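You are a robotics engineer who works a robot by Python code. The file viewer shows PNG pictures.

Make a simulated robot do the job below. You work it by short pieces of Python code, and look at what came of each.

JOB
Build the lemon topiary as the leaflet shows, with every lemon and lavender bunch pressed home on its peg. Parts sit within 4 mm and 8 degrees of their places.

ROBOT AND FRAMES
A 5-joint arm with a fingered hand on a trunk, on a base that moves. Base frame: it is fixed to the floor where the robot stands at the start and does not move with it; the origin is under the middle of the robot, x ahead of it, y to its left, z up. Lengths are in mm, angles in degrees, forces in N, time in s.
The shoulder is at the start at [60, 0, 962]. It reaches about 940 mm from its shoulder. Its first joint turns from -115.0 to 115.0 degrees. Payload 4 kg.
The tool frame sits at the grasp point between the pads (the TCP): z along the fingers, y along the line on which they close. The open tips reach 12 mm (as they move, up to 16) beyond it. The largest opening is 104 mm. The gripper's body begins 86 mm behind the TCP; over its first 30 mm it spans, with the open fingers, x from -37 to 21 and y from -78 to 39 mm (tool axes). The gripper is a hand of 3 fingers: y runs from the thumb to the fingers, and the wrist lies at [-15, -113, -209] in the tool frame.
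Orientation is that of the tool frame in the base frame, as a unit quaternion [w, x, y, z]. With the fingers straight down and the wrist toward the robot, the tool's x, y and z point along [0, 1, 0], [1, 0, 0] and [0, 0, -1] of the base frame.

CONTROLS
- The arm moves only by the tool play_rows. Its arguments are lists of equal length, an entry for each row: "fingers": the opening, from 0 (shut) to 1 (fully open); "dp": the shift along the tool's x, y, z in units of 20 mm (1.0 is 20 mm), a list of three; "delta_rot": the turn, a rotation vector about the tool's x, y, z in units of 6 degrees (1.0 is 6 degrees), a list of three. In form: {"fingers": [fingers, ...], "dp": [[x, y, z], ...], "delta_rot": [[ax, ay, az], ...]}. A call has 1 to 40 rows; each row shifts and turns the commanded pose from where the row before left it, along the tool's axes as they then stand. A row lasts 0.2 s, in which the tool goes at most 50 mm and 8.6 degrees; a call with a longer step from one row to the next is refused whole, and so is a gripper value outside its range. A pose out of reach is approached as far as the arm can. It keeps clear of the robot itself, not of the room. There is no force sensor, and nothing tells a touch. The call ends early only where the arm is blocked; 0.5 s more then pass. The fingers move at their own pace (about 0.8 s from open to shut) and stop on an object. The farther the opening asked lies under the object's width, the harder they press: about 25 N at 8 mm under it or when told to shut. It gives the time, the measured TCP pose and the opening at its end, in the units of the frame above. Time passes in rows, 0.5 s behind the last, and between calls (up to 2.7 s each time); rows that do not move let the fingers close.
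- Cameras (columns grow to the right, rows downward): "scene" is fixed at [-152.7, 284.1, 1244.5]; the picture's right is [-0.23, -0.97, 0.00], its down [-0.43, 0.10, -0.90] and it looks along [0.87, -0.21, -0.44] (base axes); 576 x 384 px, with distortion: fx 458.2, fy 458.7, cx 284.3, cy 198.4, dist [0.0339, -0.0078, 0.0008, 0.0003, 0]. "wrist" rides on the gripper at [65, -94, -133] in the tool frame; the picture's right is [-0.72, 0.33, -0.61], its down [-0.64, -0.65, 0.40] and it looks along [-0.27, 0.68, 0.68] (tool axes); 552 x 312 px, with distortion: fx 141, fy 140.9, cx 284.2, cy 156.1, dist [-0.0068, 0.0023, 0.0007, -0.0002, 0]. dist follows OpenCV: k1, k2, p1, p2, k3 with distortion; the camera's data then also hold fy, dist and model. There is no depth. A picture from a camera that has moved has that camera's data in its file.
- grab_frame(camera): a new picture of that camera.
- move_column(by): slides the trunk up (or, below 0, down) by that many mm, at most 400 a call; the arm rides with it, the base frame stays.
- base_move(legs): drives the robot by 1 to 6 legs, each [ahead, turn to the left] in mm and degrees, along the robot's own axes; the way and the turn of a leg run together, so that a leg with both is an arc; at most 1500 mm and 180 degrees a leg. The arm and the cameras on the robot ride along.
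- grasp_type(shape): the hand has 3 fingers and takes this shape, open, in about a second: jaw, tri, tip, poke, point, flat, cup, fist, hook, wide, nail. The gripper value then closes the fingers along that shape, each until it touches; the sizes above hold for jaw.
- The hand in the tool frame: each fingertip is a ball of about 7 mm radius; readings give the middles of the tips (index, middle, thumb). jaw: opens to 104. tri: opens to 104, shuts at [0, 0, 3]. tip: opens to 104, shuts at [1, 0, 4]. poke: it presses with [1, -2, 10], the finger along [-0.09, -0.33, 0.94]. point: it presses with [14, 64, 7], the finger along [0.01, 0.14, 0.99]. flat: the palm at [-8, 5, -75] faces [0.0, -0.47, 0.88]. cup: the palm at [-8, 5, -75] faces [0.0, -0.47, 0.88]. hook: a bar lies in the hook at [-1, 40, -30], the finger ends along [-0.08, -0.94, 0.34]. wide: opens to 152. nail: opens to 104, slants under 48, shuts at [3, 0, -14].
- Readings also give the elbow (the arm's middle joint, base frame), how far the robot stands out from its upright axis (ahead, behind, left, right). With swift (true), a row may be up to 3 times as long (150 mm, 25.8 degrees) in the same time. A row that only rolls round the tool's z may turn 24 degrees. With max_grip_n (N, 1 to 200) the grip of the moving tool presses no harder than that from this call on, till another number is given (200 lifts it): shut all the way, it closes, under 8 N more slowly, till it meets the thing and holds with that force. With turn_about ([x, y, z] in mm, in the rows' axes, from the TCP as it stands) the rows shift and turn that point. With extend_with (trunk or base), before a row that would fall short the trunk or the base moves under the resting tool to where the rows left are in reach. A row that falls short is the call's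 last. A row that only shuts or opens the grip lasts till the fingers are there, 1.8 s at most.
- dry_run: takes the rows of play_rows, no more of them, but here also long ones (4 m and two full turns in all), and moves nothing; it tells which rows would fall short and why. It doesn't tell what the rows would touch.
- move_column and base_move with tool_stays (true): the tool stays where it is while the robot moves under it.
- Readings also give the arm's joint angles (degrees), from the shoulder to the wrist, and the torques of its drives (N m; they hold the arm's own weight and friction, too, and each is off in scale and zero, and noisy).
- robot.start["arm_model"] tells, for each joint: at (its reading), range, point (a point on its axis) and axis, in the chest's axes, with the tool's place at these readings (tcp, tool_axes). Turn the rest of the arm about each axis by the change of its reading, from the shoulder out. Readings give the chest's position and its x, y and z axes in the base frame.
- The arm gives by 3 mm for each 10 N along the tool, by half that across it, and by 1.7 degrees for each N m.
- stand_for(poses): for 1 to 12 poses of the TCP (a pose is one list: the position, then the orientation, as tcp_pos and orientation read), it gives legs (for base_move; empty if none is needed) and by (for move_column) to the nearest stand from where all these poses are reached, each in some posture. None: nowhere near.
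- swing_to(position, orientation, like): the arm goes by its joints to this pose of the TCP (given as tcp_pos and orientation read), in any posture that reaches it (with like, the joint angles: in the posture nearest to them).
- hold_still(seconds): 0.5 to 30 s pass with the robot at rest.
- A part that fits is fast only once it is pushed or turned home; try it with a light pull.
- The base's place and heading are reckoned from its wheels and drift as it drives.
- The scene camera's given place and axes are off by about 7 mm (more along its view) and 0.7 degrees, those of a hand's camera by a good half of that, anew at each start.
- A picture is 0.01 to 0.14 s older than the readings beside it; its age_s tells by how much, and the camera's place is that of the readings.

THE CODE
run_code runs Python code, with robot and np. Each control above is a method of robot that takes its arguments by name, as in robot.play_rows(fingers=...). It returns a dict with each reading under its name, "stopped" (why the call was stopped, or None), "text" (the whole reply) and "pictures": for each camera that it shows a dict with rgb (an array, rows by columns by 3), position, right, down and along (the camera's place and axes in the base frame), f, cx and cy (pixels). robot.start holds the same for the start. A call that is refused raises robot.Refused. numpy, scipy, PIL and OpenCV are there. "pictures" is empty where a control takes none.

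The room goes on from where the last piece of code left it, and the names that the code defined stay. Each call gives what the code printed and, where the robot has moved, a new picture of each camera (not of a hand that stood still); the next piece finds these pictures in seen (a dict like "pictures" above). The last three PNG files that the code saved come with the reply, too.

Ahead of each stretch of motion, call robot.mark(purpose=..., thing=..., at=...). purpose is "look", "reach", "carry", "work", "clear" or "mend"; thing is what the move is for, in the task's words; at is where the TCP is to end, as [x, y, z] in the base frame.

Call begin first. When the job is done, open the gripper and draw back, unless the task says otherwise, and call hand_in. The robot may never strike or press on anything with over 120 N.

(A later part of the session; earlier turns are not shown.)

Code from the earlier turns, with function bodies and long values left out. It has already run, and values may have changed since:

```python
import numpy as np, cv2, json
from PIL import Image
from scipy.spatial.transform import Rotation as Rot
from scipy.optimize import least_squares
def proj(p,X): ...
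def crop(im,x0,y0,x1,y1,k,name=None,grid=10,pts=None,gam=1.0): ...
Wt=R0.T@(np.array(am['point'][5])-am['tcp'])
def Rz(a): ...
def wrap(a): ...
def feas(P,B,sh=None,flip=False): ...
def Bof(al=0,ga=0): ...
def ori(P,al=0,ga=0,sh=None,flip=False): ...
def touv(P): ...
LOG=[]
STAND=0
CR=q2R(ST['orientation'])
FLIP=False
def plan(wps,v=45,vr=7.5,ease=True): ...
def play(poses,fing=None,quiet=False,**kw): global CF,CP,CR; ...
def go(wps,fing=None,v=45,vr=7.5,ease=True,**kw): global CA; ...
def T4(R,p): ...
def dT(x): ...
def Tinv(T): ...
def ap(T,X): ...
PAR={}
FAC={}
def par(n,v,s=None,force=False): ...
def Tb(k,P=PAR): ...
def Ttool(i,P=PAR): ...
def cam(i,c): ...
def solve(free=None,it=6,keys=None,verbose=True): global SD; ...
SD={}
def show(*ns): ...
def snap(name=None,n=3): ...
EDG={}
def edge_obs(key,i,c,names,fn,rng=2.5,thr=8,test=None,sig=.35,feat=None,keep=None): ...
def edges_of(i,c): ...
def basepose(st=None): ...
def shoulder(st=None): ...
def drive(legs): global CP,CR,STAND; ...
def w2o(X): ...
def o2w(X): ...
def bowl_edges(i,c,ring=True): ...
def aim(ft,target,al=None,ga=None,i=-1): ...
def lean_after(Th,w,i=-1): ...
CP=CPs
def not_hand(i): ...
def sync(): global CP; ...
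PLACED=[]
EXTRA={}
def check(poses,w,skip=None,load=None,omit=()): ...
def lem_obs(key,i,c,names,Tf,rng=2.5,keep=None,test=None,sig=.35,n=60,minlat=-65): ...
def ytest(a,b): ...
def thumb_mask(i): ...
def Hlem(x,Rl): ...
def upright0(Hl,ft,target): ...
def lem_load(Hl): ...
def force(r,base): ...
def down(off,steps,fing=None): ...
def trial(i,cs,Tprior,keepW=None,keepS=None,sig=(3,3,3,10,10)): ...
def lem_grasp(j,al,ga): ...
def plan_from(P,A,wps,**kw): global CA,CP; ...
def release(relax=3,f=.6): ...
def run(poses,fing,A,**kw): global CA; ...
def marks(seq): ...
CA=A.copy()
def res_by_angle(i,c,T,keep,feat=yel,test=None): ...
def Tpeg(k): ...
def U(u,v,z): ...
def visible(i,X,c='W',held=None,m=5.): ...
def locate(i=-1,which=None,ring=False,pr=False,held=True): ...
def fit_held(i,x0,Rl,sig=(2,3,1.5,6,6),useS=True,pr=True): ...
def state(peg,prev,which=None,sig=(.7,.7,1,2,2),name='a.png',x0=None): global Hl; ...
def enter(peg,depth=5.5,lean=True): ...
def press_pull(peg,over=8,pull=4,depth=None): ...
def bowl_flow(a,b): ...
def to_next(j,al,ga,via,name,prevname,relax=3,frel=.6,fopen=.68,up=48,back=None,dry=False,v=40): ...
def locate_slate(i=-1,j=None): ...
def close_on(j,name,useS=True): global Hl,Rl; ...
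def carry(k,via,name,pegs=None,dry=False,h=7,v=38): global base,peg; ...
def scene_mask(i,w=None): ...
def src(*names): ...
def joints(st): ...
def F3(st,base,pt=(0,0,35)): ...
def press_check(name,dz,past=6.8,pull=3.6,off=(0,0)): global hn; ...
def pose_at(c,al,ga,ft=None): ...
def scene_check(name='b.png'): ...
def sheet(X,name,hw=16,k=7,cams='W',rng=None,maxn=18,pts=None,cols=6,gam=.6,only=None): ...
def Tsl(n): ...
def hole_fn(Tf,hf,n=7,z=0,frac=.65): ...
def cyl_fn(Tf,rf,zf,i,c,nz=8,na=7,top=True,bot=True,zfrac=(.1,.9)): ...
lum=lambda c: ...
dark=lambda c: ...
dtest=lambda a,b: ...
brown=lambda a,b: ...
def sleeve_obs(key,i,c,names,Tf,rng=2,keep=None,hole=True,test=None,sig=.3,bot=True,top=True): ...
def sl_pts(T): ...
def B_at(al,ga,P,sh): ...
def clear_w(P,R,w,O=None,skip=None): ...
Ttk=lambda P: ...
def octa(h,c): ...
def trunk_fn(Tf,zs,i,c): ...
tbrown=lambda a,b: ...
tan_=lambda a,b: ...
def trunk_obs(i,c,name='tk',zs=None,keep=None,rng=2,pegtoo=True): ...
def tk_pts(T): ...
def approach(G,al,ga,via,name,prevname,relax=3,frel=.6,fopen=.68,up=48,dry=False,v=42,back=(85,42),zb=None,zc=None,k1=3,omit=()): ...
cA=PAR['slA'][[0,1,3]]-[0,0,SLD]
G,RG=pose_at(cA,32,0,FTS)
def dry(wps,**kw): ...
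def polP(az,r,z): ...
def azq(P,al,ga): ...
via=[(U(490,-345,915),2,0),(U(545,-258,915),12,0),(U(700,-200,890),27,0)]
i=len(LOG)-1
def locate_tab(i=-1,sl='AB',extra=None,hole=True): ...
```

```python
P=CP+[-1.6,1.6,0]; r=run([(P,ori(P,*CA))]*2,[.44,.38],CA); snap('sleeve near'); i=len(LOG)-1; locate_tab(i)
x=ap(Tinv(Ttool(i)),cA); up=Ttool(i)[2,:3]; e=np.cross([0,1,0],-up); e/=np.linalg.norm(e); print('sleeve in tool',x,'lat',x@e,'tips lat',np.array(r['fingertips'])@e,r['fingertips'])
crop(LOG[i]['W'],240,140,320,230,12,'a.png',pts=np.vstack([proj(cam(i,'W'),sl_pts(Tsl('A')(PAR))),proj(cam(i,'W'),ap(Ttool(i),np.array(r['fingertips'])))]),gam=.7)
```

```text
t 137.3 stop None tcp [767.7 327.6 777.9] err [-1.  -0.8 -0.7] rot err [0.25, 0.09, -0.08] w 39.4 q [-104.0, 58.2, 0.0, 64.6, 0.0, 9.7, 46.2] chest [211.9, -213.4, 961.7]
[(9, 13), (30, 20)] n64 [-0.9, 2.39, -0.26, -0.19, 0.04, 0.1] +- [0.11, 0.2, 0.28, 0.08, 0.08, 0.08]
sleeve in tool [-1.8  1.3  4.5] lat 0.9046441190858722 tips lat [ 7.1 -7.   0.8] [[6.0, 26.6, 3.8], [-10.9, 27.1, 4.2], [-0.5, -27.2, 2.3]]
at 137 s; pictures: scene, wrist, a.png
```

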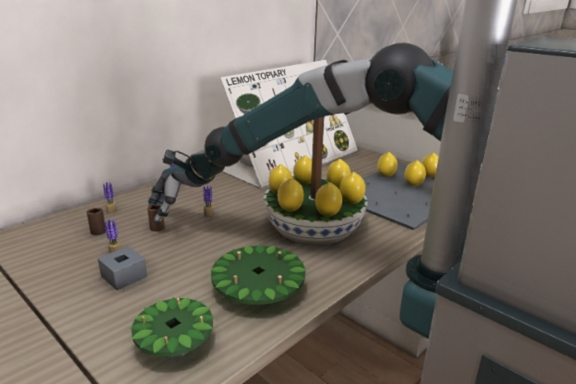

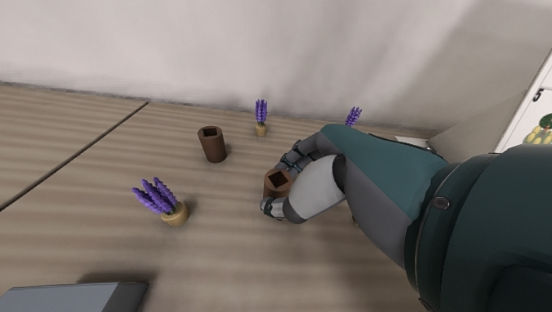

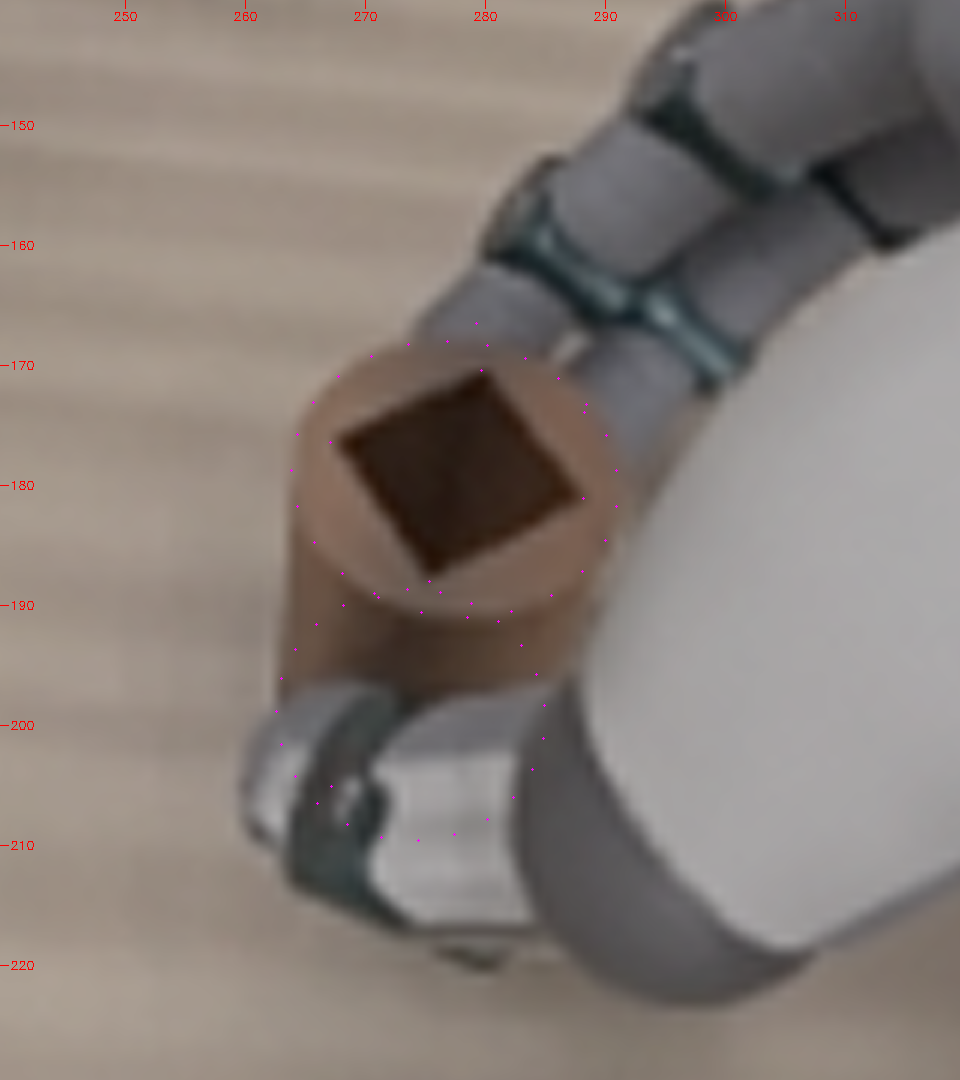

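```python
HS0=Tinv(Ttool(len(LOG)-1))@Tsl('A')(PAR)
r=run([(CP.copy(),CR.copy())]*3,[.32,.26,.2],CA); print(r['fingertips']); snap('sleeve gripped'); i=len(LOG)-1
for k in list(FAC):
    if k[0].startswith('slA') and k[1]==i: FAC.pop(k)
locate_tab(i,'B')
anyedge=lambda a,b: a[0]>a[2]*1.2 and a[0]>a[1]*1.08 and np.abs(a-b).max()>10 and not(b[0]>b[2]*1.35 and b[0]>b[1]*1.18)
def fit_sleeve(i,H0,sig=(2,2,2,4,4,6),useS=False,keepS=None,pr=True):
    """H0: sleeve frame in the tool"""
    i=i%len(LOG); n='hs%d'%i; par(n,np.zeros(6),sig,force=True); Tf=lambda P:Ttool(i,P)@H0@dT(P[n]); kt=thumb_mask(i)
    for it in range(4):
        a=sleeve_obs('hs',i,'W',[n,'n%d'%i],Tf,rng=3 if it==0 else 1.5,keep=kt,test=anyedge,sig=.25)
        b=sleeve_obs('hs',i,'S',[n,'n%d'%i],Tf,rng=2 if it==0 else 1.2,keep=keepS,hole=False,sig=.3) if useS else 0
        solve([n],verbose=False)
    if pr: print(a,b,[round(float(np.sqrt((v[1](PAR)**2).mean())*v[2]),2) for k,v in FAC.items() if k[0] in('hso','hsh') and k[1]==i],end=' '); show(n)
    e=[EDG[k] for k in EDG if k[0] in('hso','hsh') and k[1]==i and k[2]=='W']; fit_sleeve.e=np.vstack(e)
    for k in list(FAC):
        if k[0] in('hso','hsh') and k[1]==i: FAC.pop(k)
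    return H0@dT(PAR[n])
def pose_of(T): return dict(top=T[:3,3].round(1),lean=np.degrees(T[:2,2]).round(1),yaw=round(float(np.degrees(np.arctan2(T[1,0],T[0,0]))),1))
def view2(i,X,name='a.png',c=None,kW=10,kS=15):
    i=i%len(LOG); o=[]; c=X.mean(0) if c is None else c
    for cc,k in(('W',kW),('S',kS)):
        p=cam(i,cc); q=proj(p,c)[0]; hw=450//k; o.append(crop(p,int(q[0])-hw,int(q[1])-hw,int(q[0])+hw,int(q[1])+hw,k,pts=proj(p,X),gam=.7)[:880])
    Image.fromarray(np.hstack(o)).save(name)
HS=fit_sleeve(i,HS0); T=Ttool(i)@HS; print(pose_of(T),PAR['slA']); view2(i,sl_pts(T))
```

```text
t 139.0 stop None tcp [767.8 327.4 778.2] err [-0.9 -1.  -0.4] rot err [0.25, 0.09, -0.08] w 25.6 q [-104.0, 58.2, 0.0, 64.6, 0.0, 9.7, 46.2] chest [211.8, -213.4, 961.7]
[[4.7, 20.0, 3.6], [-11.3, 19.8, 3.1], [0.5, -18.5, 2.4]]
[(30, 20)] n65 [-0.7, 2.82, -0.15, -0.1, -0.04, 0.05] +- [0.19, 0.34, 0.44, 0.1, 0.09, 0.1]
(13, 20) 0 [0.58, 0.06] hs65 [-1.16, -0.52, 0.5, -0.32, -2.79, -0.12] +- [0.48, 0.44, 0.94, 0.74, 1.2, 0.99]
{'top': array([765.4, 334.7, 788.2]), 'lean': array([-1.4, -2.3]), 'yaw': 65.4} [764.8 335.8  65.5 787.4]
at 139 s; pictures: scene, wrist, a.png
```

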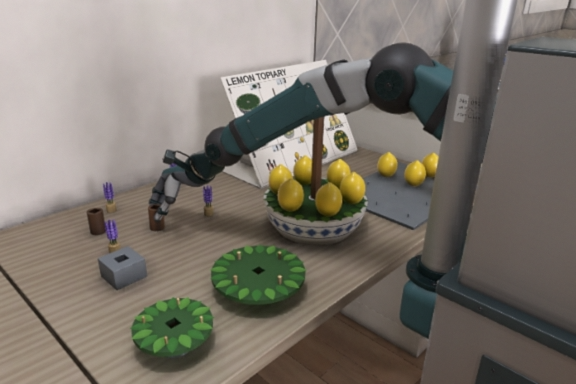

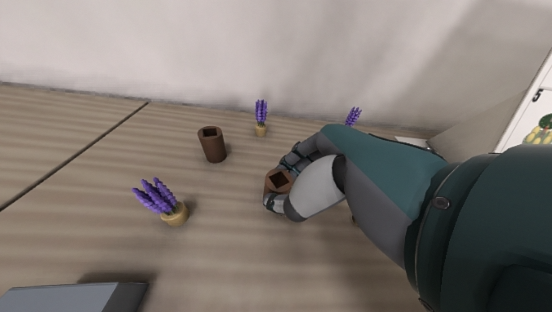

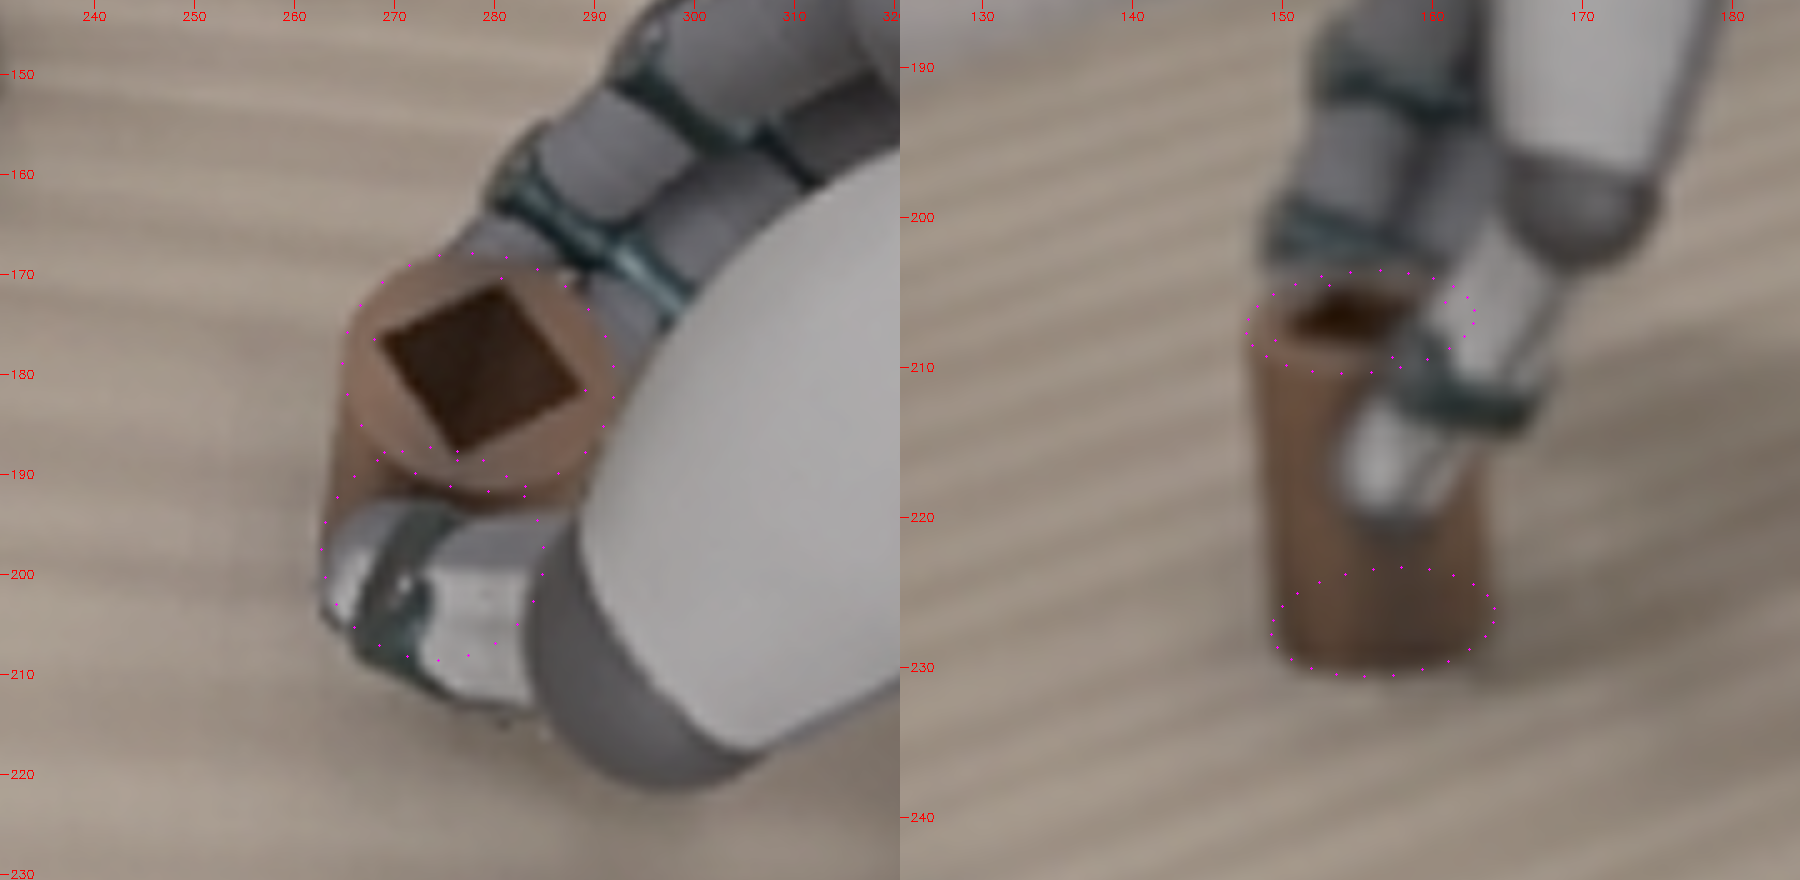

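```python
def place_pose(H,ft,target,sh=None,A0=None,lean=(0,0),flip=None):
    """odometry TCP pose that holds part H upright with its point ft (part frame) at the world point target; also the part's world yaw"""
    t=w2o(target); f=ap(H,ft); flip=FLIP if flip is None else flip
    def pose(a):
        P=t.copy()
        for k in range(4): R=feas(P,Bof(*a),sh,flip); P=t-R@f
        return P,R
    r=least_squares(lambda a:np.degrees((pose(a)[1]@H[:3,2])[:2])-lean,(CA if A0 is None else np.array(A0,float))+.01,diff_step=1e-3); P,R=pose(r.x); Rw=Tb(STAND)[:3,:3]@R@H[:3,:3]
    return (P,*r.x),np.degrees(np.arctan2(Rw[1,0],Rw[0,0]))
def sh_after(d):
    h=np.radians(basepose()[2]); return shoulder()+d*np.array([np.cos(h),np.sin(h),0])
tk=PAR['tk'][:3]
for d in (-100,-120,-140,-160):
    w,y=place_pose(HS,[0,0,-50],tk+[0,0,22],sh_after(d)); print(d,w,round(y,1),touv(o2w(sh_after(d))))
```

```text
-100 (array([ 701.1,   -9.2, 1057.8]), np.float64(30.168685525404808), np.float64(1.8313764697105692)) 34.8 [  66.8 -251.4]
-120 (array([ 701.1,   -9.1, 1057.8]), np.float64(30.168685525404907), np.float64(1.8313764697219155)) 32.8 [  66.6 -231.4]
-140 (array([ 701.1,   -9.1, 1057.8]), np.float64(30.16868552540501), np.float64(1.8313764697345187)) 30.8 [  66.4 -211.4]
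-160 (array([ 701.1,   -9. , 1057.8]), np.float64(30.16868552540513), np.float64(1.8313764697482333)) 28.9 [  66.2 -191.4]
at 139 s; pictures: none, as the robot has not moved
```

```python
def sl_load(H): return np.array([np.r_[ap(H,[0,0,z]),16.5] for z in (-8,-20,-32,-44)])
EXTRA.pop('slA',None)
wps=[(CP+[0,0,40],*CA),(U(790,-150,900),31,1),(U(735,-195,960),30.2,1.8)]
ps,_=plan(wps,v=42); print(check(ps,27,load=sl_load(HS))); t=dry(wps); print(t)
if t.startswith('every'):
    robot.mark(purpose='carry',thing='first sleeve',at=[701,-9,850])
    r=go(wps,v=42); print(r['fingertips']); snap('sleeve lifted')
    drive([(-138,0)]); sync(); snap('stand 3')
```

```text
{'table': 44, '*table': 10, 'lavA': 52}
every row is in reach
t 140.9 stop None tcp [735.6 215.8 960.1] err [3.1 0.1 0.1] rot err [0.22, -0.27, -0.22] w 25.4 q [-99.5, 27.4, 0.0, 86.6, 0.0, 20.8, 45.5] chest [211.8, -213.5, 961.7]
[[6.2, 21.4, 4.0], [-11.4, 19.6, 2.8], [0.5, -18.5, 2.4]]
t 142.0 stop None tcp [661.1 335.9 959.5] err [ 2.4  0.4 -1.6] rot err [0.06, -0.28, -0.18] w 26.2 q [-99.5, 27.5, 0.0, 86.3, 0.0, 21.1, 45.4] chest [137.7, -93.3, 962.8]
base [137.7 -93.3 -58.2] [136.2, -93.8, -57.9] None
sync [ 3.3 -1.4 -0.7]
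at 142 s; pictures: scene, wrist
```

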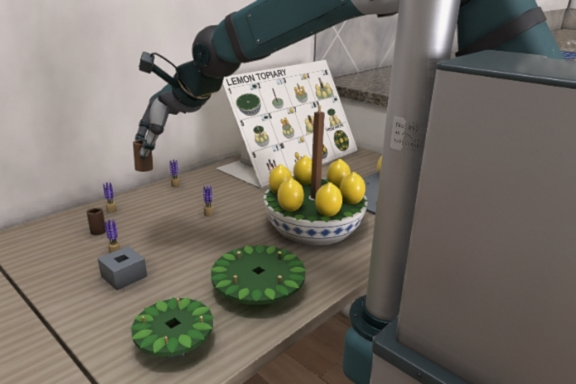

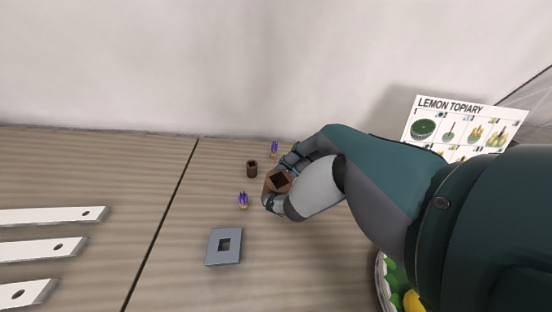

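```python
Thold=lambda P:T4(Rz(P['hold'][2]),P['hold'][[0,1,3]])
grey=lambda a,b:(a[2]-a[0])>-3 and (b[0]-b[2])>10
def hold_obs(i,c='W',rng=2,keep=None):
    cp=cam(i,c)['position']; T=Thold(PAR); cl=ap(Tinv(T),cp)
    def kp(uv,X):
        L=ap(Tinv(T),X); n=np.where(np.abs(L[:,:1])>np.abs(L[:,1:2]),np.c_[np.sign(L[:,0]),0*L[:,0]],np.c_[0*L[:,0],np.sign(L[:,1])])
        return ((n*(cl[:2]-L[:,:2])).sum(1)<0)&(keep(uv,X) if keep else True)
    a=edge_obs('holdo',i,c,['hold'],hole_fn(Thold,lambda P:P['hold'][4],9,frac=.8),rng=rng,thr=5,test=grey,keep=kp,sig=.4)
    b=edge_obs('holdh',i,c,['hold'],hole_fn(Thold,lambda P:P['hold'][5],5),rng=min(rng,1.6),thr=4,test=lambda a,b:lum(a)<.8*lum(b),feat=dark,keep=keep,sig=.4)
    return a,b
i=len(LOG)-1; kp=not_hand(i)
for it in range(4):
    o=[sleeve_obs('slB',i,'W',['slB'],Tsl('B'),rng=4 if it==0 else 1.6,keep=kp,hole=it>0),hold_obs(i,rng=4 if it==0 else 1.8,keep=kp),bowl_edges(i,'W',False)]
    solve(['b%d'%STAND,'n%d'%i],verbose=False)
print(o); show('b%d'%STAND,'n%d'%i)
crop(LOG[i]['W'],190,130,440,312,6,'b.png',pts=edges_of(i,'W'),gam=.7)
sm=scene_mask(i)
HS=fit_sleeve(i,HS,useS=True,keepS=sm); T=Ttool(i)@HS; print(pose_of(T)); view2(i,sl_pts(T))
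print(place_pose(HS,[0,0,-50],tk+[0,0,22]))
```

```text
[(30, 20), (18, 20), (0, 0)]
b3 [0.97, 4.38, 0.34] +- [1.22, 0.83, 0.13]
n67 [-0.66, 0.04, 0.63, 0.07, -0.05, 0.04] +- [0.72, 0.8, 0.49, 0.09, 0.1, 0.1]
(13, 20) (24, 0) [0.43, 0.13, 0.35] hs67 [-0.87, 0.36, 1.01, 4.35, 0.59, -0.54] +- [0.15, 0.14, 0.25, 0.57, 0.49, 1.01]
{'top': array([661.2, 339. , 969.9]), 'lean': array([ 3.9, -1.6]), 'yaw': 60.7}
((array([ 698.5,   -7.1, 1056.8]), np.float64(28.08883014394338), np.float64(-2.0393523559598656)), np.float64(34.00272832549779))
at 142 s; pictures: b.png, a.png
```

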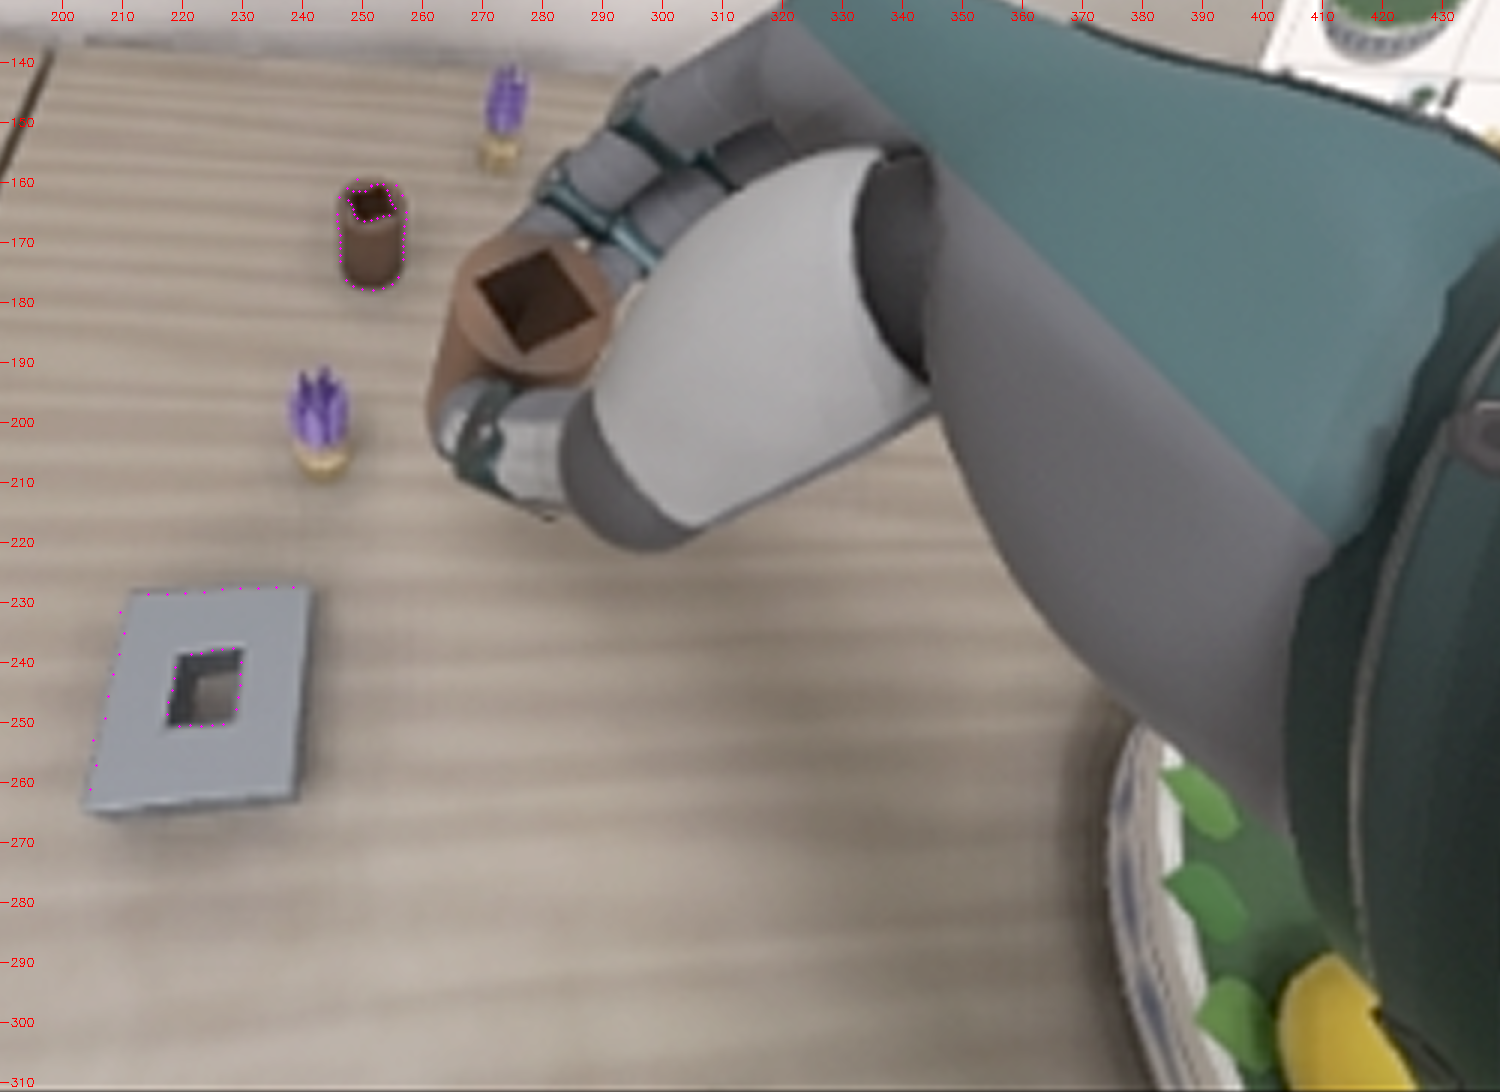

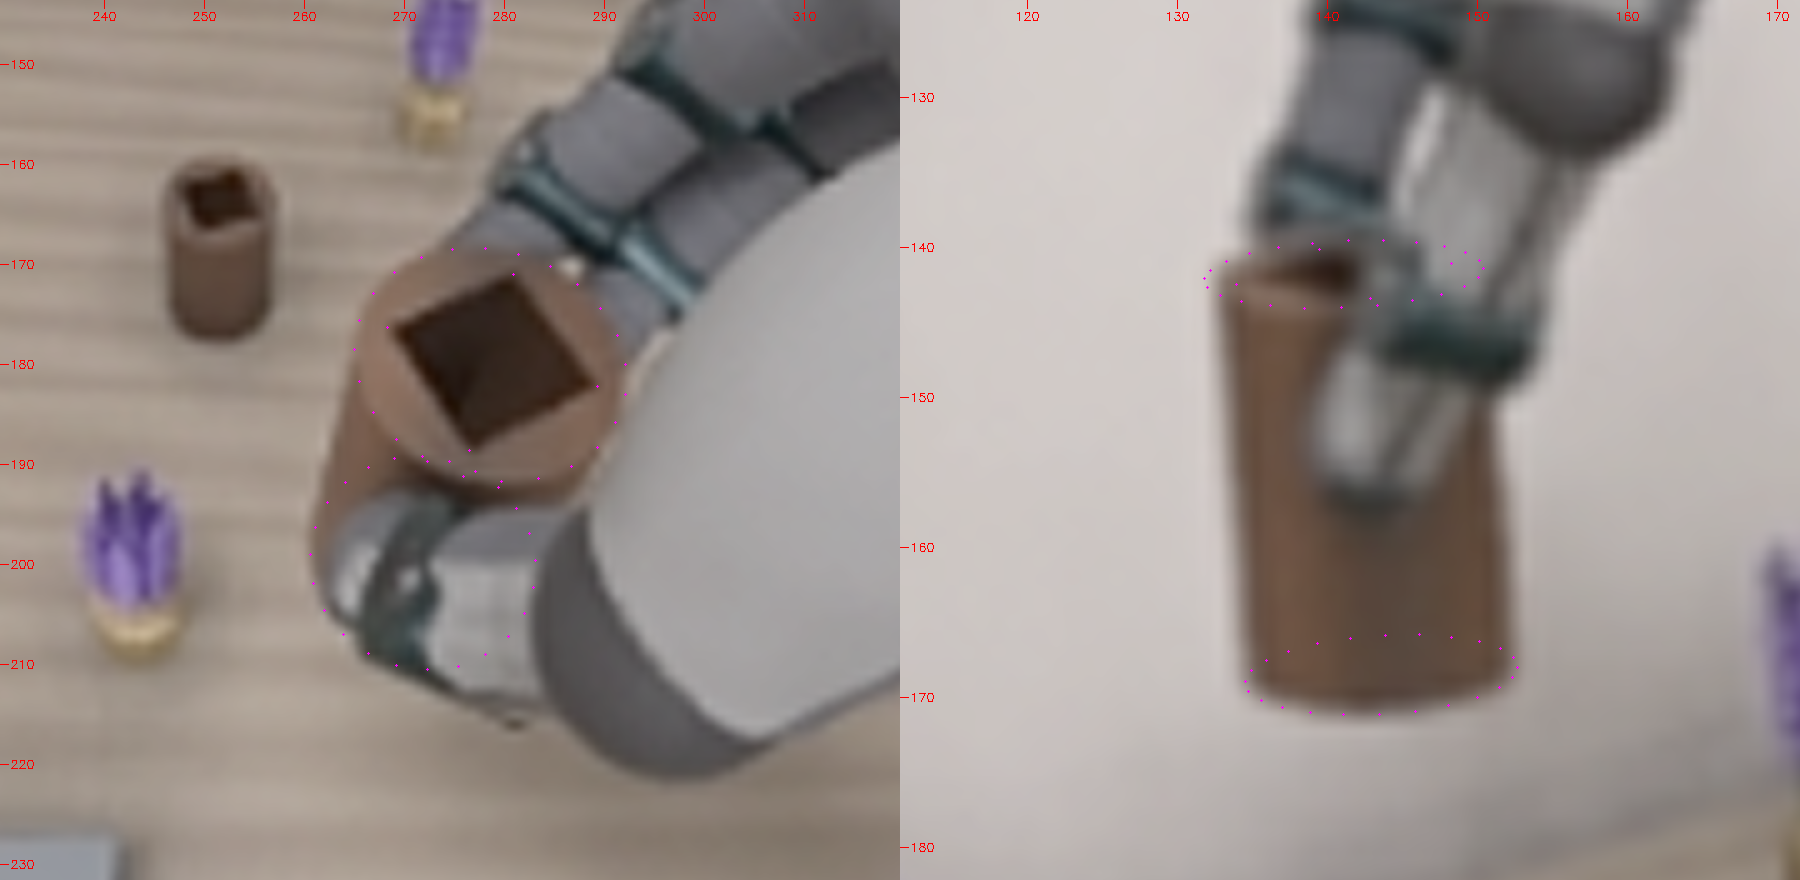

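```python
w,y=place_pose(HS,[0,0,-50],tk+[0,0,21],lean=(0.6,-.5)); print(w,y)
wps=[(U(700,-130,1030),29.5,0),(U(625,-310,1085),w[1],w[2]),(w[0]+[0,0,17],w[1],w[2]),w]
ps,_=plan(wps,v=42); print(len(ps),check(ps[:-3],27,load=sl_load(HS))); t=dry(wps); print(t)
def locate_stack(i=-1,trunk=True,name='tk',zs=None,free=None):
    i=i%len(LOG); kp=not_hand(i)
    for it in range(3):
        a=bowl_edges(i,'W',False)
        c=[lem_obs('pl%d'%k,i,'W',[],lambda P,c=c:T4(np.eye(3),c),keep=kp,rng=3 if it==0 else 1.6,sig=.6,minlat=-45) for k,c in enumerate(PLACED)]
        solve(['n%d'%i]+(free or []),verbose=False)
    print(a,c,end=' '); show('n%d'%i,*(free or []))
if t.startswith('every'):
    r=go(wps,v=42); base=np.array(r['joint torques']); snap('sleeve over trunk'); i=len(LOG)-1
    locate_stack(free=['b%d'%STAND]); HS=fit_sleeve(i,HS,sig=(1,1,1,2,2,2),useS=True,keepS=scene_mask(i)); T=Ttool(i)@HS
    print(pose_of(T),'bottom - trunk',ap(T,[0,0,-50])-tk); view2(i,np.vstack([sl_pts(T),tk_pts(Ttk(PAR))[[*range(16),24]]]),c=ap(T,[0,0,-45]),kW=9,kS=13)
```

```text
(array([ 698.9,   -7.4, 1055.8]), np.float64(28.344907512350755), np.float64(-1.3014371873417543)) 33.36753576243182
11 {}
every row is in reach
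t 144.7 stop None tcp [ 697.6   -7.6 1053.6] err [-1.3 -0.2 -2.2] rot err [0.17, -0.1, 0.09] w 25.9 q [-69.3, -0.4, 0.0, 108.3, 0.0, 25.5, 41.1] chest [139.0, -94.5, 961.9]
(60, 0) [22, 60, 26, 60, 60, 60] n68 [1.49, -2.38, -0.31, 0.13, 0.02, -0.13] +- [0.37, 0.48, 0.31, 0.08, 0.08, 0.08]
b3 [0.64, 4.42, 0.31] +- [0.43, 0.13, 0.05]
(14, 20) (23, 0) [0.46, 0.09, 0.16] hs68 [1.09, -1.03, -1.58, -1.7, -2.93, 0.84] +- [0.15, 0.16, 0.24, 0.58, 0.59, 0.89]
{'top': array([ 698.3,   -2.6, 1063.9]), 'lean': array([-2.8, -1. ]), 'yaw': 34.4} bottom - trunk [ 1.4  1.  18.4]
at 145 s; pictures: scene, wrist, a.png
```

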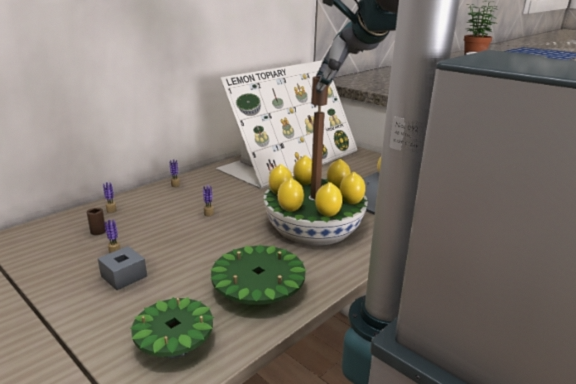

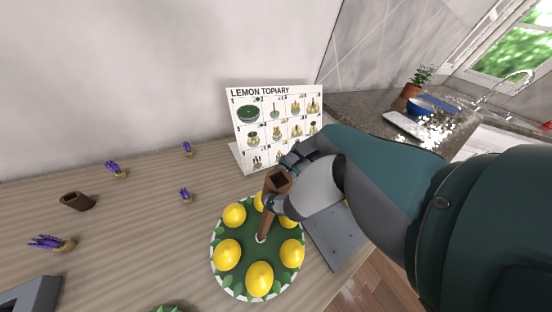

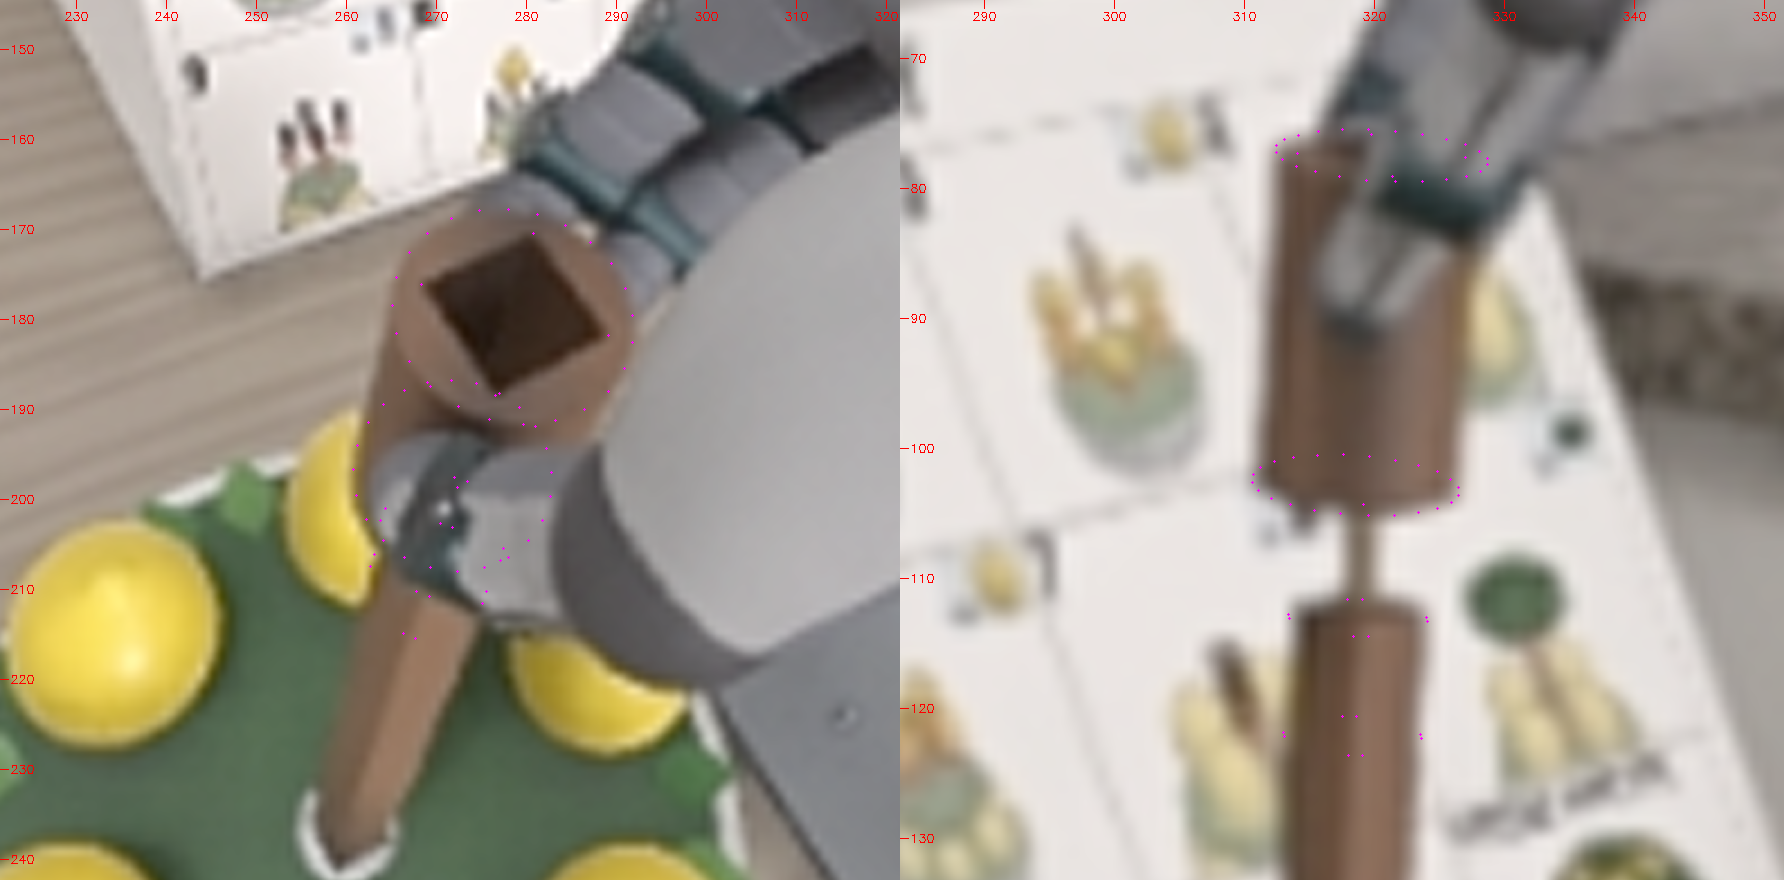

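```python
def fit_top(i,H0,sig=(3,3,3,8,8,8),pr=True,side=True):
    """wrist camera only: hole edges, top circle where it shows, left side"""
    i=i%len(LOG); n='hq'; par(n,np.zeros(6),sig,force=True); Tf=lambda P:Ttool(i,P)@H0@dT(P[n]); kt=thumb_mask(i)
    for it in range(4):
        rng=2.5 if it==0 else 1.2
        a=edge_obs('hqh',i,'W',[n],hole_fn(Tf,lambda P:P['slgg'][2],9,frac=.7),rng=rng,thr=4,test=dtest,feat=dark,sig=.12)
        b=edge_obs('hqo',i,'W',[n],cyl_fn(Tf,lambda P:P['slgg'][0],lambda P:(-P['slgg'][1],0),i,'W',nz=12,na=15,bot=False),rng=rng,thr=5,test=anyedge,sig=.3,keep=kt) if side else 0
        solve([n],verbose=False)
    fit_top.e=edges_of(i,'W')
    for k in list(FAC):
        if k[0] in('hqh','hqo'): FAC.pop(k)
    H=H0@dT(PAR[n])
    if pr: print(i,a,b,'in tool',H[:3,3].round(1),'axis',np.degrees(H[:3,2]).round(1),'sd',SD[n].round(1),pose_of(Ttool(i)@H))
    return H
for j in (63,64): 
    H=Tinv(Ttool(j))@Tsl('A')(PAR); print('true',H[:3,3].round(1),np.degrees(H[:3,2]).round(1)); fit_top(j,H)
for j in (65,66,67,68): Hq=fit_top(j,HS)
print('HS',HS[:3,3].round(1),np.degrees(HS[:3,2]).round(1))
i=68
print(trunk_obs(i,'W',zs=np.linspace(-175,-20,30),pegtoo=False)); print([ (k,np.round(v[1](PAR)*v[2],1).tolist()) for k,v in FAC.items() if k==('tk',68,'W')])
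crop(LOG[68]['W'],240,155,310,250,12,'a.png',pts=np.vstack([fit_top.e,edges_of(68,'W')]),gam=.5)
```

```text
true [ 7.   0.3 -5.7] [ 30.5   0.1 -48.5]
63 36 27 in tool [ 7.4 -0.5 -6.9] axis [ 30.   -0.8 -48.8] sd [0.3 0.3 0.6 0.4 0.7 0.4] {'top': array([764.2, 335.4, 788.6]), 'lean': array([-0.7, -0.8]), 'yaw': 64.8}
true [ 5.7  1.3 -7.3] [ 30.6   0.1 -48.5]
64 36 25 in tool [ 6.2  0.6 -8.8] axis [ 30.2  -0.5 -48.7] sd [0.3 0.3 0.6 0.4 0.7 0.4] {'top': array([764.1, 335.4, 788.9]), 'lean': array([-0.5, -0.5]), 'yaw': 64.7}
65 36 22 in tool [ 5.1  0.8 -8.9] axis [ 29.   -1.2 -49.4] sd [0.3 0.3 0.7 0.5 0.7 0.4] {'top': array([765. , 334.5, 788.7]), 'lean': array([-0.9, -2. ]), 'yaw': 65.3}
66 36 22 in tool [ 5.2  0.6 -9.3] axis [ 27.6  -0.  -50.2] sd [0.3 0.3 0.7 0.5 0.7 0.4] {'top': array([731.3, 221.7, 971.9]), 'lean': array([ 1.7, -1.4]), 'yaw': 61.4}
67 36 26 in tool [ 4.9  0.5 -9.2] axis [ 25.9  -0.4 -51.1] sd [0.3 0.4 0.7 0.5 0.7 0.4] {'top': array([661.3, 339.1, 969.5]), 'lean': array([ 1.6, -3.1]), 'yaw': 60.8}
68 36 26 in tool [ 4.8  1.  -8.9] axis [ 25.8  -0.5 -51.1] sd [0.3 0.4 0.7 0.5 0.7 0.4] {'top': array([ 697.6,   -2.5, 1064.9]), 'lean': array([-2.3, -1.1]), 'yaw': 34.6}
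HS [ 4.4  1.7 -7.9] [ 25.7  -1.1 -51.2]
(49, 0)
[(('tk', 68, 'W'), [-1.0, -0.9, -0.6, -0.1, 0.2, 0.1, -0.0, -0.0, -0.2, -0.3, -0.3, -0.4, -0.3, -0.1, -0.2, -0.3, -0.1, -0.1, -0.2, -0.1, -0.3, -0.3, -0.6, 0.2, 0.2, 0.1, -0.0, -0.5, 0.1, -0.1, -0.3, -0.2, -0.2, -0.1, 0.2, 0.3, 0.2, -0.1, 0.0, 0.1, -0.0, 0.5, 0.5, 0.3, 0.2, 0.2, 0.0, 0.1, 1.1])]
at 145 s; pictures: a.png
```

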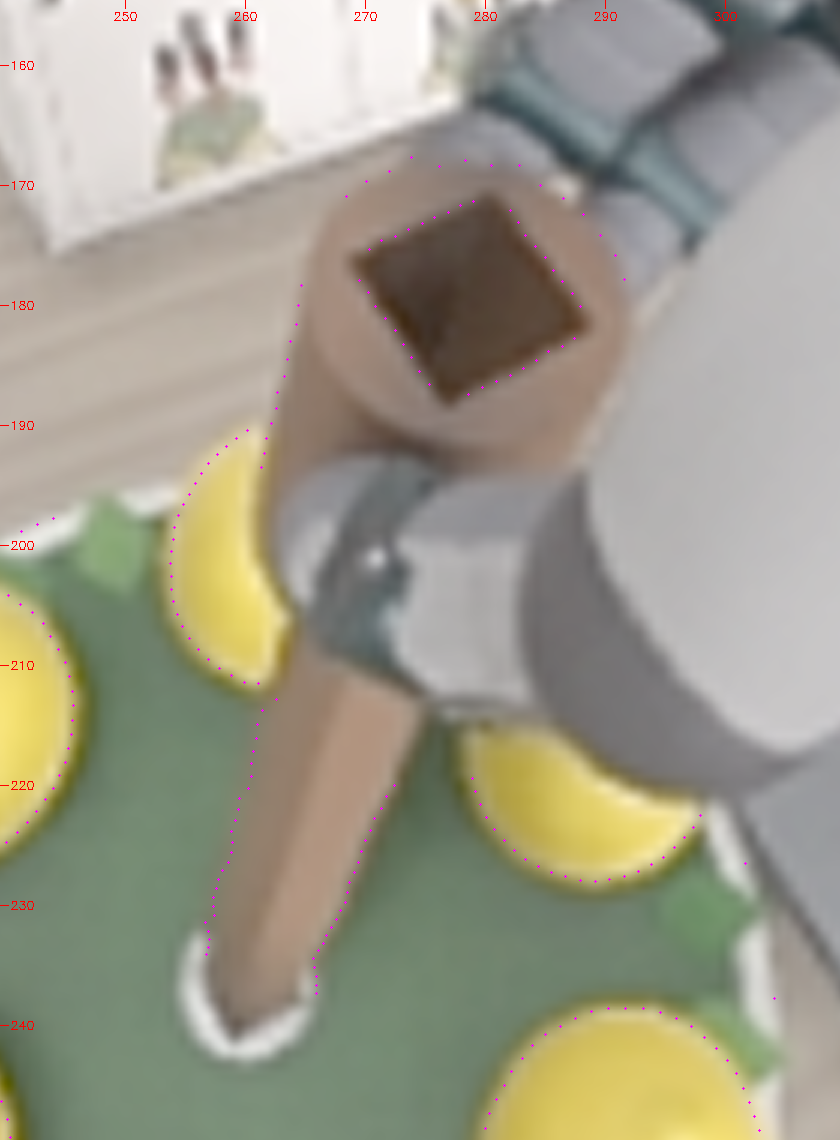

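```python
FAC.pop(('tk',68,'W'),None)
Hb=[Tinv(fit_top(j,Tinv(Ttool(j))@Tsl('A')(PAR),pr=False))@Tinv(Ttool(j))@Tsl('A')(PAR) for j in (63,64)]
SB=T4(Rot.from_matrix([h[:3,:3] for h in Hb]).mean().as_matrix(),np.mean([h[:3,3] for h in Hb],0))
HS=fit_top(68,HS,pr=False)@SB; T=Ttool(68)@HS; print(pose_of(T),'bottom - trunk',ap(T,[0,0,-50])-tk)
def err_true(i=-1):
    i=i%len(LOG); return w2o(Ttool(i)[:3,3])-LOG[i]['CP']
print('true tracking error',err_true())
ft=ap(HS,[0,0,-50]); w=aim(ft,tk+[0,-.2,6]); print(w[0]-CP)
robot.mark(purpose='work',thing='first sleeve down the trunk',at=(w[0]-[0,0,193]).tolist())
ps=[w[0]+[0,0,dz] for dz in (6,1.5,-1.5,-4.5,-7.5,-10.5,-13)]
r=play([(p,ori(p,*CA)) for p in ps]); snap('sleeve entered'); i=len(LOG)-1; locate_stack(); print(F3(r,base))
HS2=fit_top(i,HS)@SB; T=Ttool(i)@HS2; print(pose_of(T),'bottom - trunk',ap(T,[0,0,-50])-tk)
view2(i,np.vstack([sl_pts(T),tk_pts(Ttk(PAR))[[*range(16),24]]]),c=ap(T,[0,0,-45]),kW=9,kS=13)
```

```text
{'top': array([ 698.5,   -2.4, 1063.5]), 'lean': array([-1.4, -0.8]), 'yaw': 35.3} bottom - trunk [ 0.3  1.1 18. ]
true tracking error [-2.7  0.8 -1. ]
[ -0.3  -1.3 -12. ]
t 146.5 stop None tcp [ 698.7  -10.4 1031.5] err [ 0.1 -1.7  0.8] rot err [0.15, -0.21, -0.13] w 26.4 q [-69.1, 0.7, 0.0, 110.9, 0.0, 21.8, 40.9] chest [139.0, -94.4, 961.9]
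(67, 0) [15, 60, 28, 60, 60, 60] n69 [0.85, -2.29, -0.44, 0.14, -0.05, -0.16] +- [0.31, 0.31, 0.27, 0.08, 0.08, 0.06]
(array([-1.3, -1.2,  0.8]), array([-0. ,  0.4, -0.3,  0.1, -0. ]))
69 36 25 in tool [ 4.7  0.4 -9.5] axis [ 25.2  -0.4 -51.5] sd [0.3 0.4 0.7 0.5 0.7 0.4] {'top': array([ 697.5,   -5.6, 1042.5]), 'lean': array([-2.5, -1.6]), 'yaw': 33.8}
{'top': array([ 698.4,   -5.6, 1041.2]), 'lean': array([-1.7, -1.4]), 'yaw': 34.5} bottom - trunk [ 0.4 -1.6 -4.3]
at 146 s; pictures: scene, wrist, a.png
```

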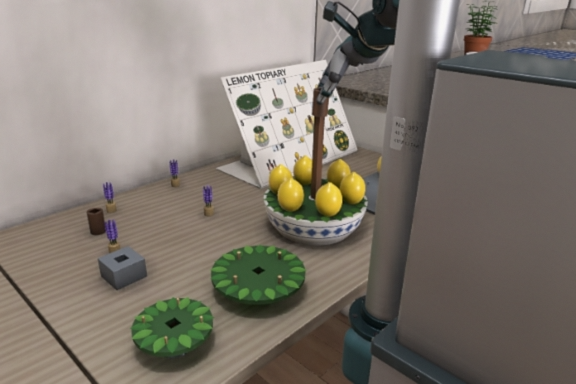

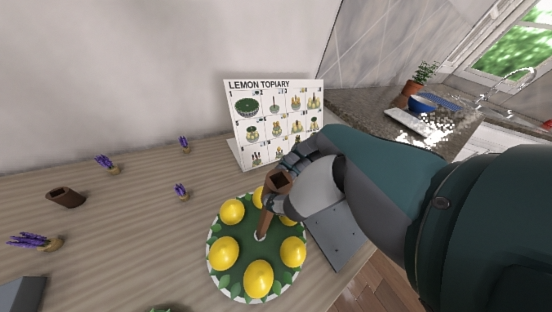

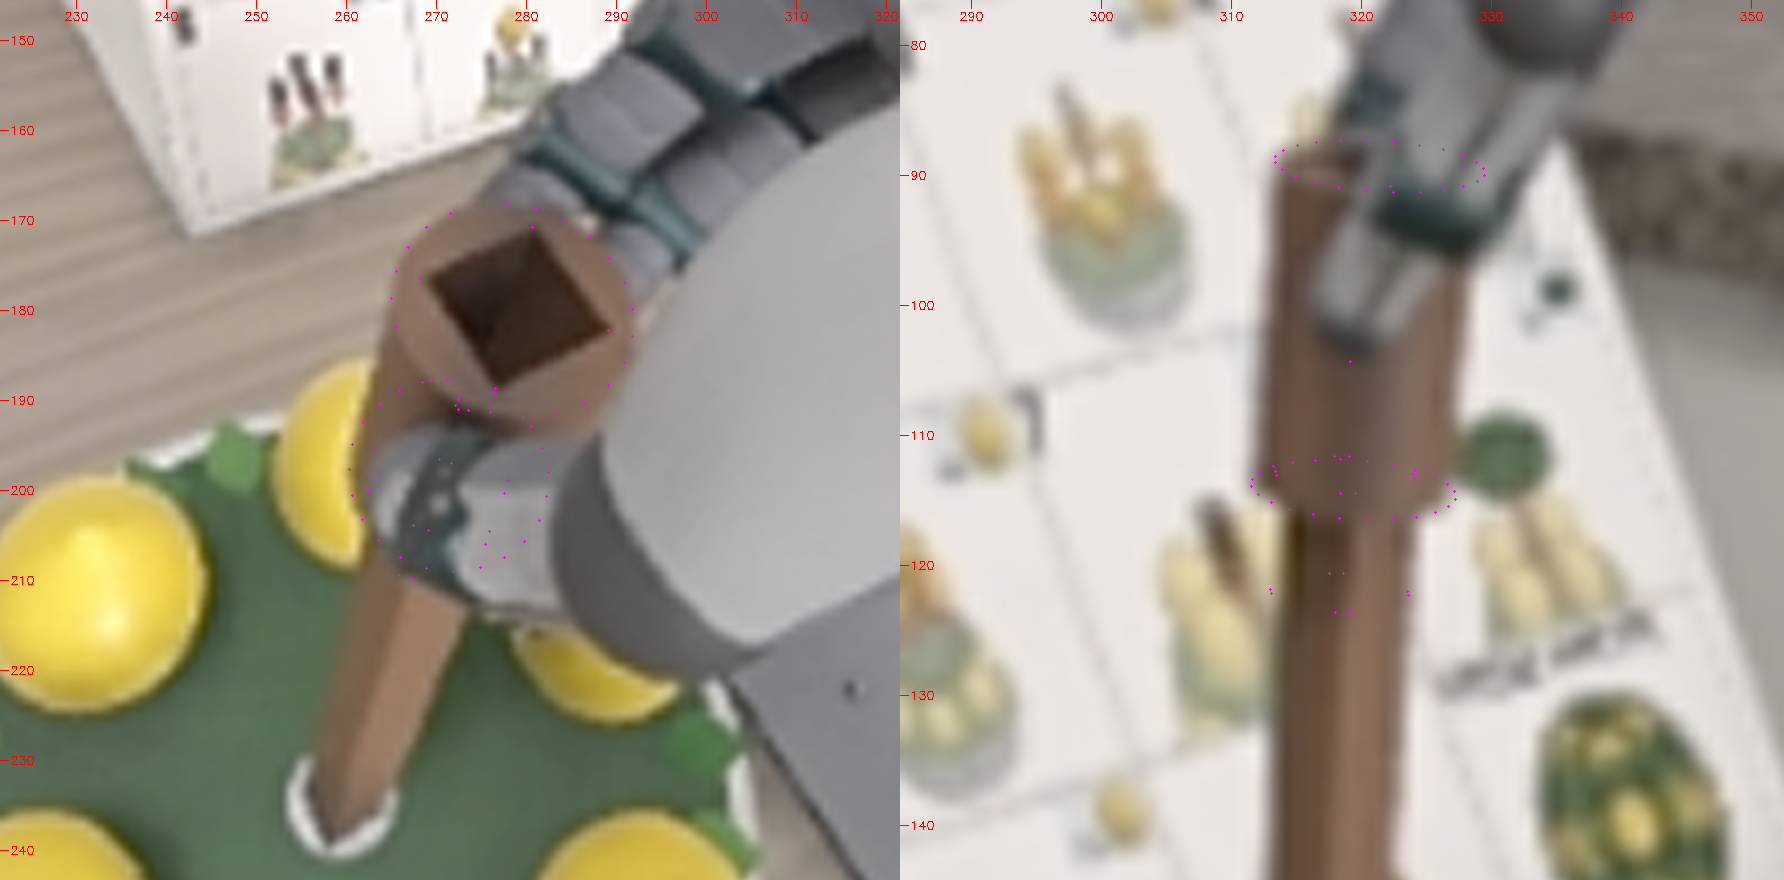

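```python
HS=HS2
def with_lean(H,ft,target,lean=(0,0),i=-1):
    r=least_squares(lambda a:lean_after(H,aim(ft,target,a[0],a[1],i),i)[0]-lean,CA+.01,diff_step=1e-3); w=aim(ft,target,*r.x,i); return w,lean_after(H,w,i)
axis=np.array([699.3,-2.9])
ftm=ap(HS,[0,0,-25])
w1,l1=with_lean(HS,ftm,np.r_[axis+[0,-.4],1000],(-1,-1)); w2,l2=with_lean(HS,ftm,np.r_[axis+[0,-.3],885],(-.6,-.7)); print(w1,l1,w2,l2)
ps,_=plan([w1,w2],v=18); print(len(ps),check(ps,27))
r=go([w1,w2],v=18); snap('sleeve half down'); i=len(LOG)-1; locate_stack(); print(F3(r,base))
T=Ttool(i)@HS; print(pose_of(T),'mid - axis',ap(T,[0,0,-25])[:2]-axis)
view2(i,np.vstack([sl_pts(T),tk_pts(Ttk(PAR))]),c=ap(T,[0,0,15]),kW=5,kS=8)
```

```text
(array([ 699. ,   -6.9, 1014.5]), np.float64(27.748787626540977), np.float64(-0.8282908067775466)) (array([-1., -1.]), np.float64(34.91206628557942)) (array([699.1,  -6.7, 899.6]), np.float64(27.329879320017685), np.float64(-0.5564973060566395)) (array([-0.6, -0.7]), np.float64(35.15200913101484))
9 {'trunk': 2, 'placed': 40}
t 148.7 stop None tcp [698.3  -7.8 898.1] err [-0.8 -1.1 -1.5] rot err [0.34, -0.12, -0.29] w 26.4 q [-69.3, 11.1, 0.0, 121.4, 0.0, 2.1, 40.7] chest [139.0, -94.4, 961.9]
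(53, 0) [0, 60, 29, 60, 60, 45] n70 [0.97, -3.36, -0.88, 0.02, -0.04, -0.23] +- [0.14, 0.12, 0.14, 0.07, 0.07, 0.05]
(array([ 1.2, -1.2, -0.2]), array([-0.2,  1.2, -1.7,  0.3, -0. ]))
{'top': array([697.9,  -2.5, 909.4]), 'lean': array([-0.7, -0.9]), 'yaw': 34.9} mid - axis [-1.1  0.8]
at 149 s; pictures: scene, wrist, a.png
```

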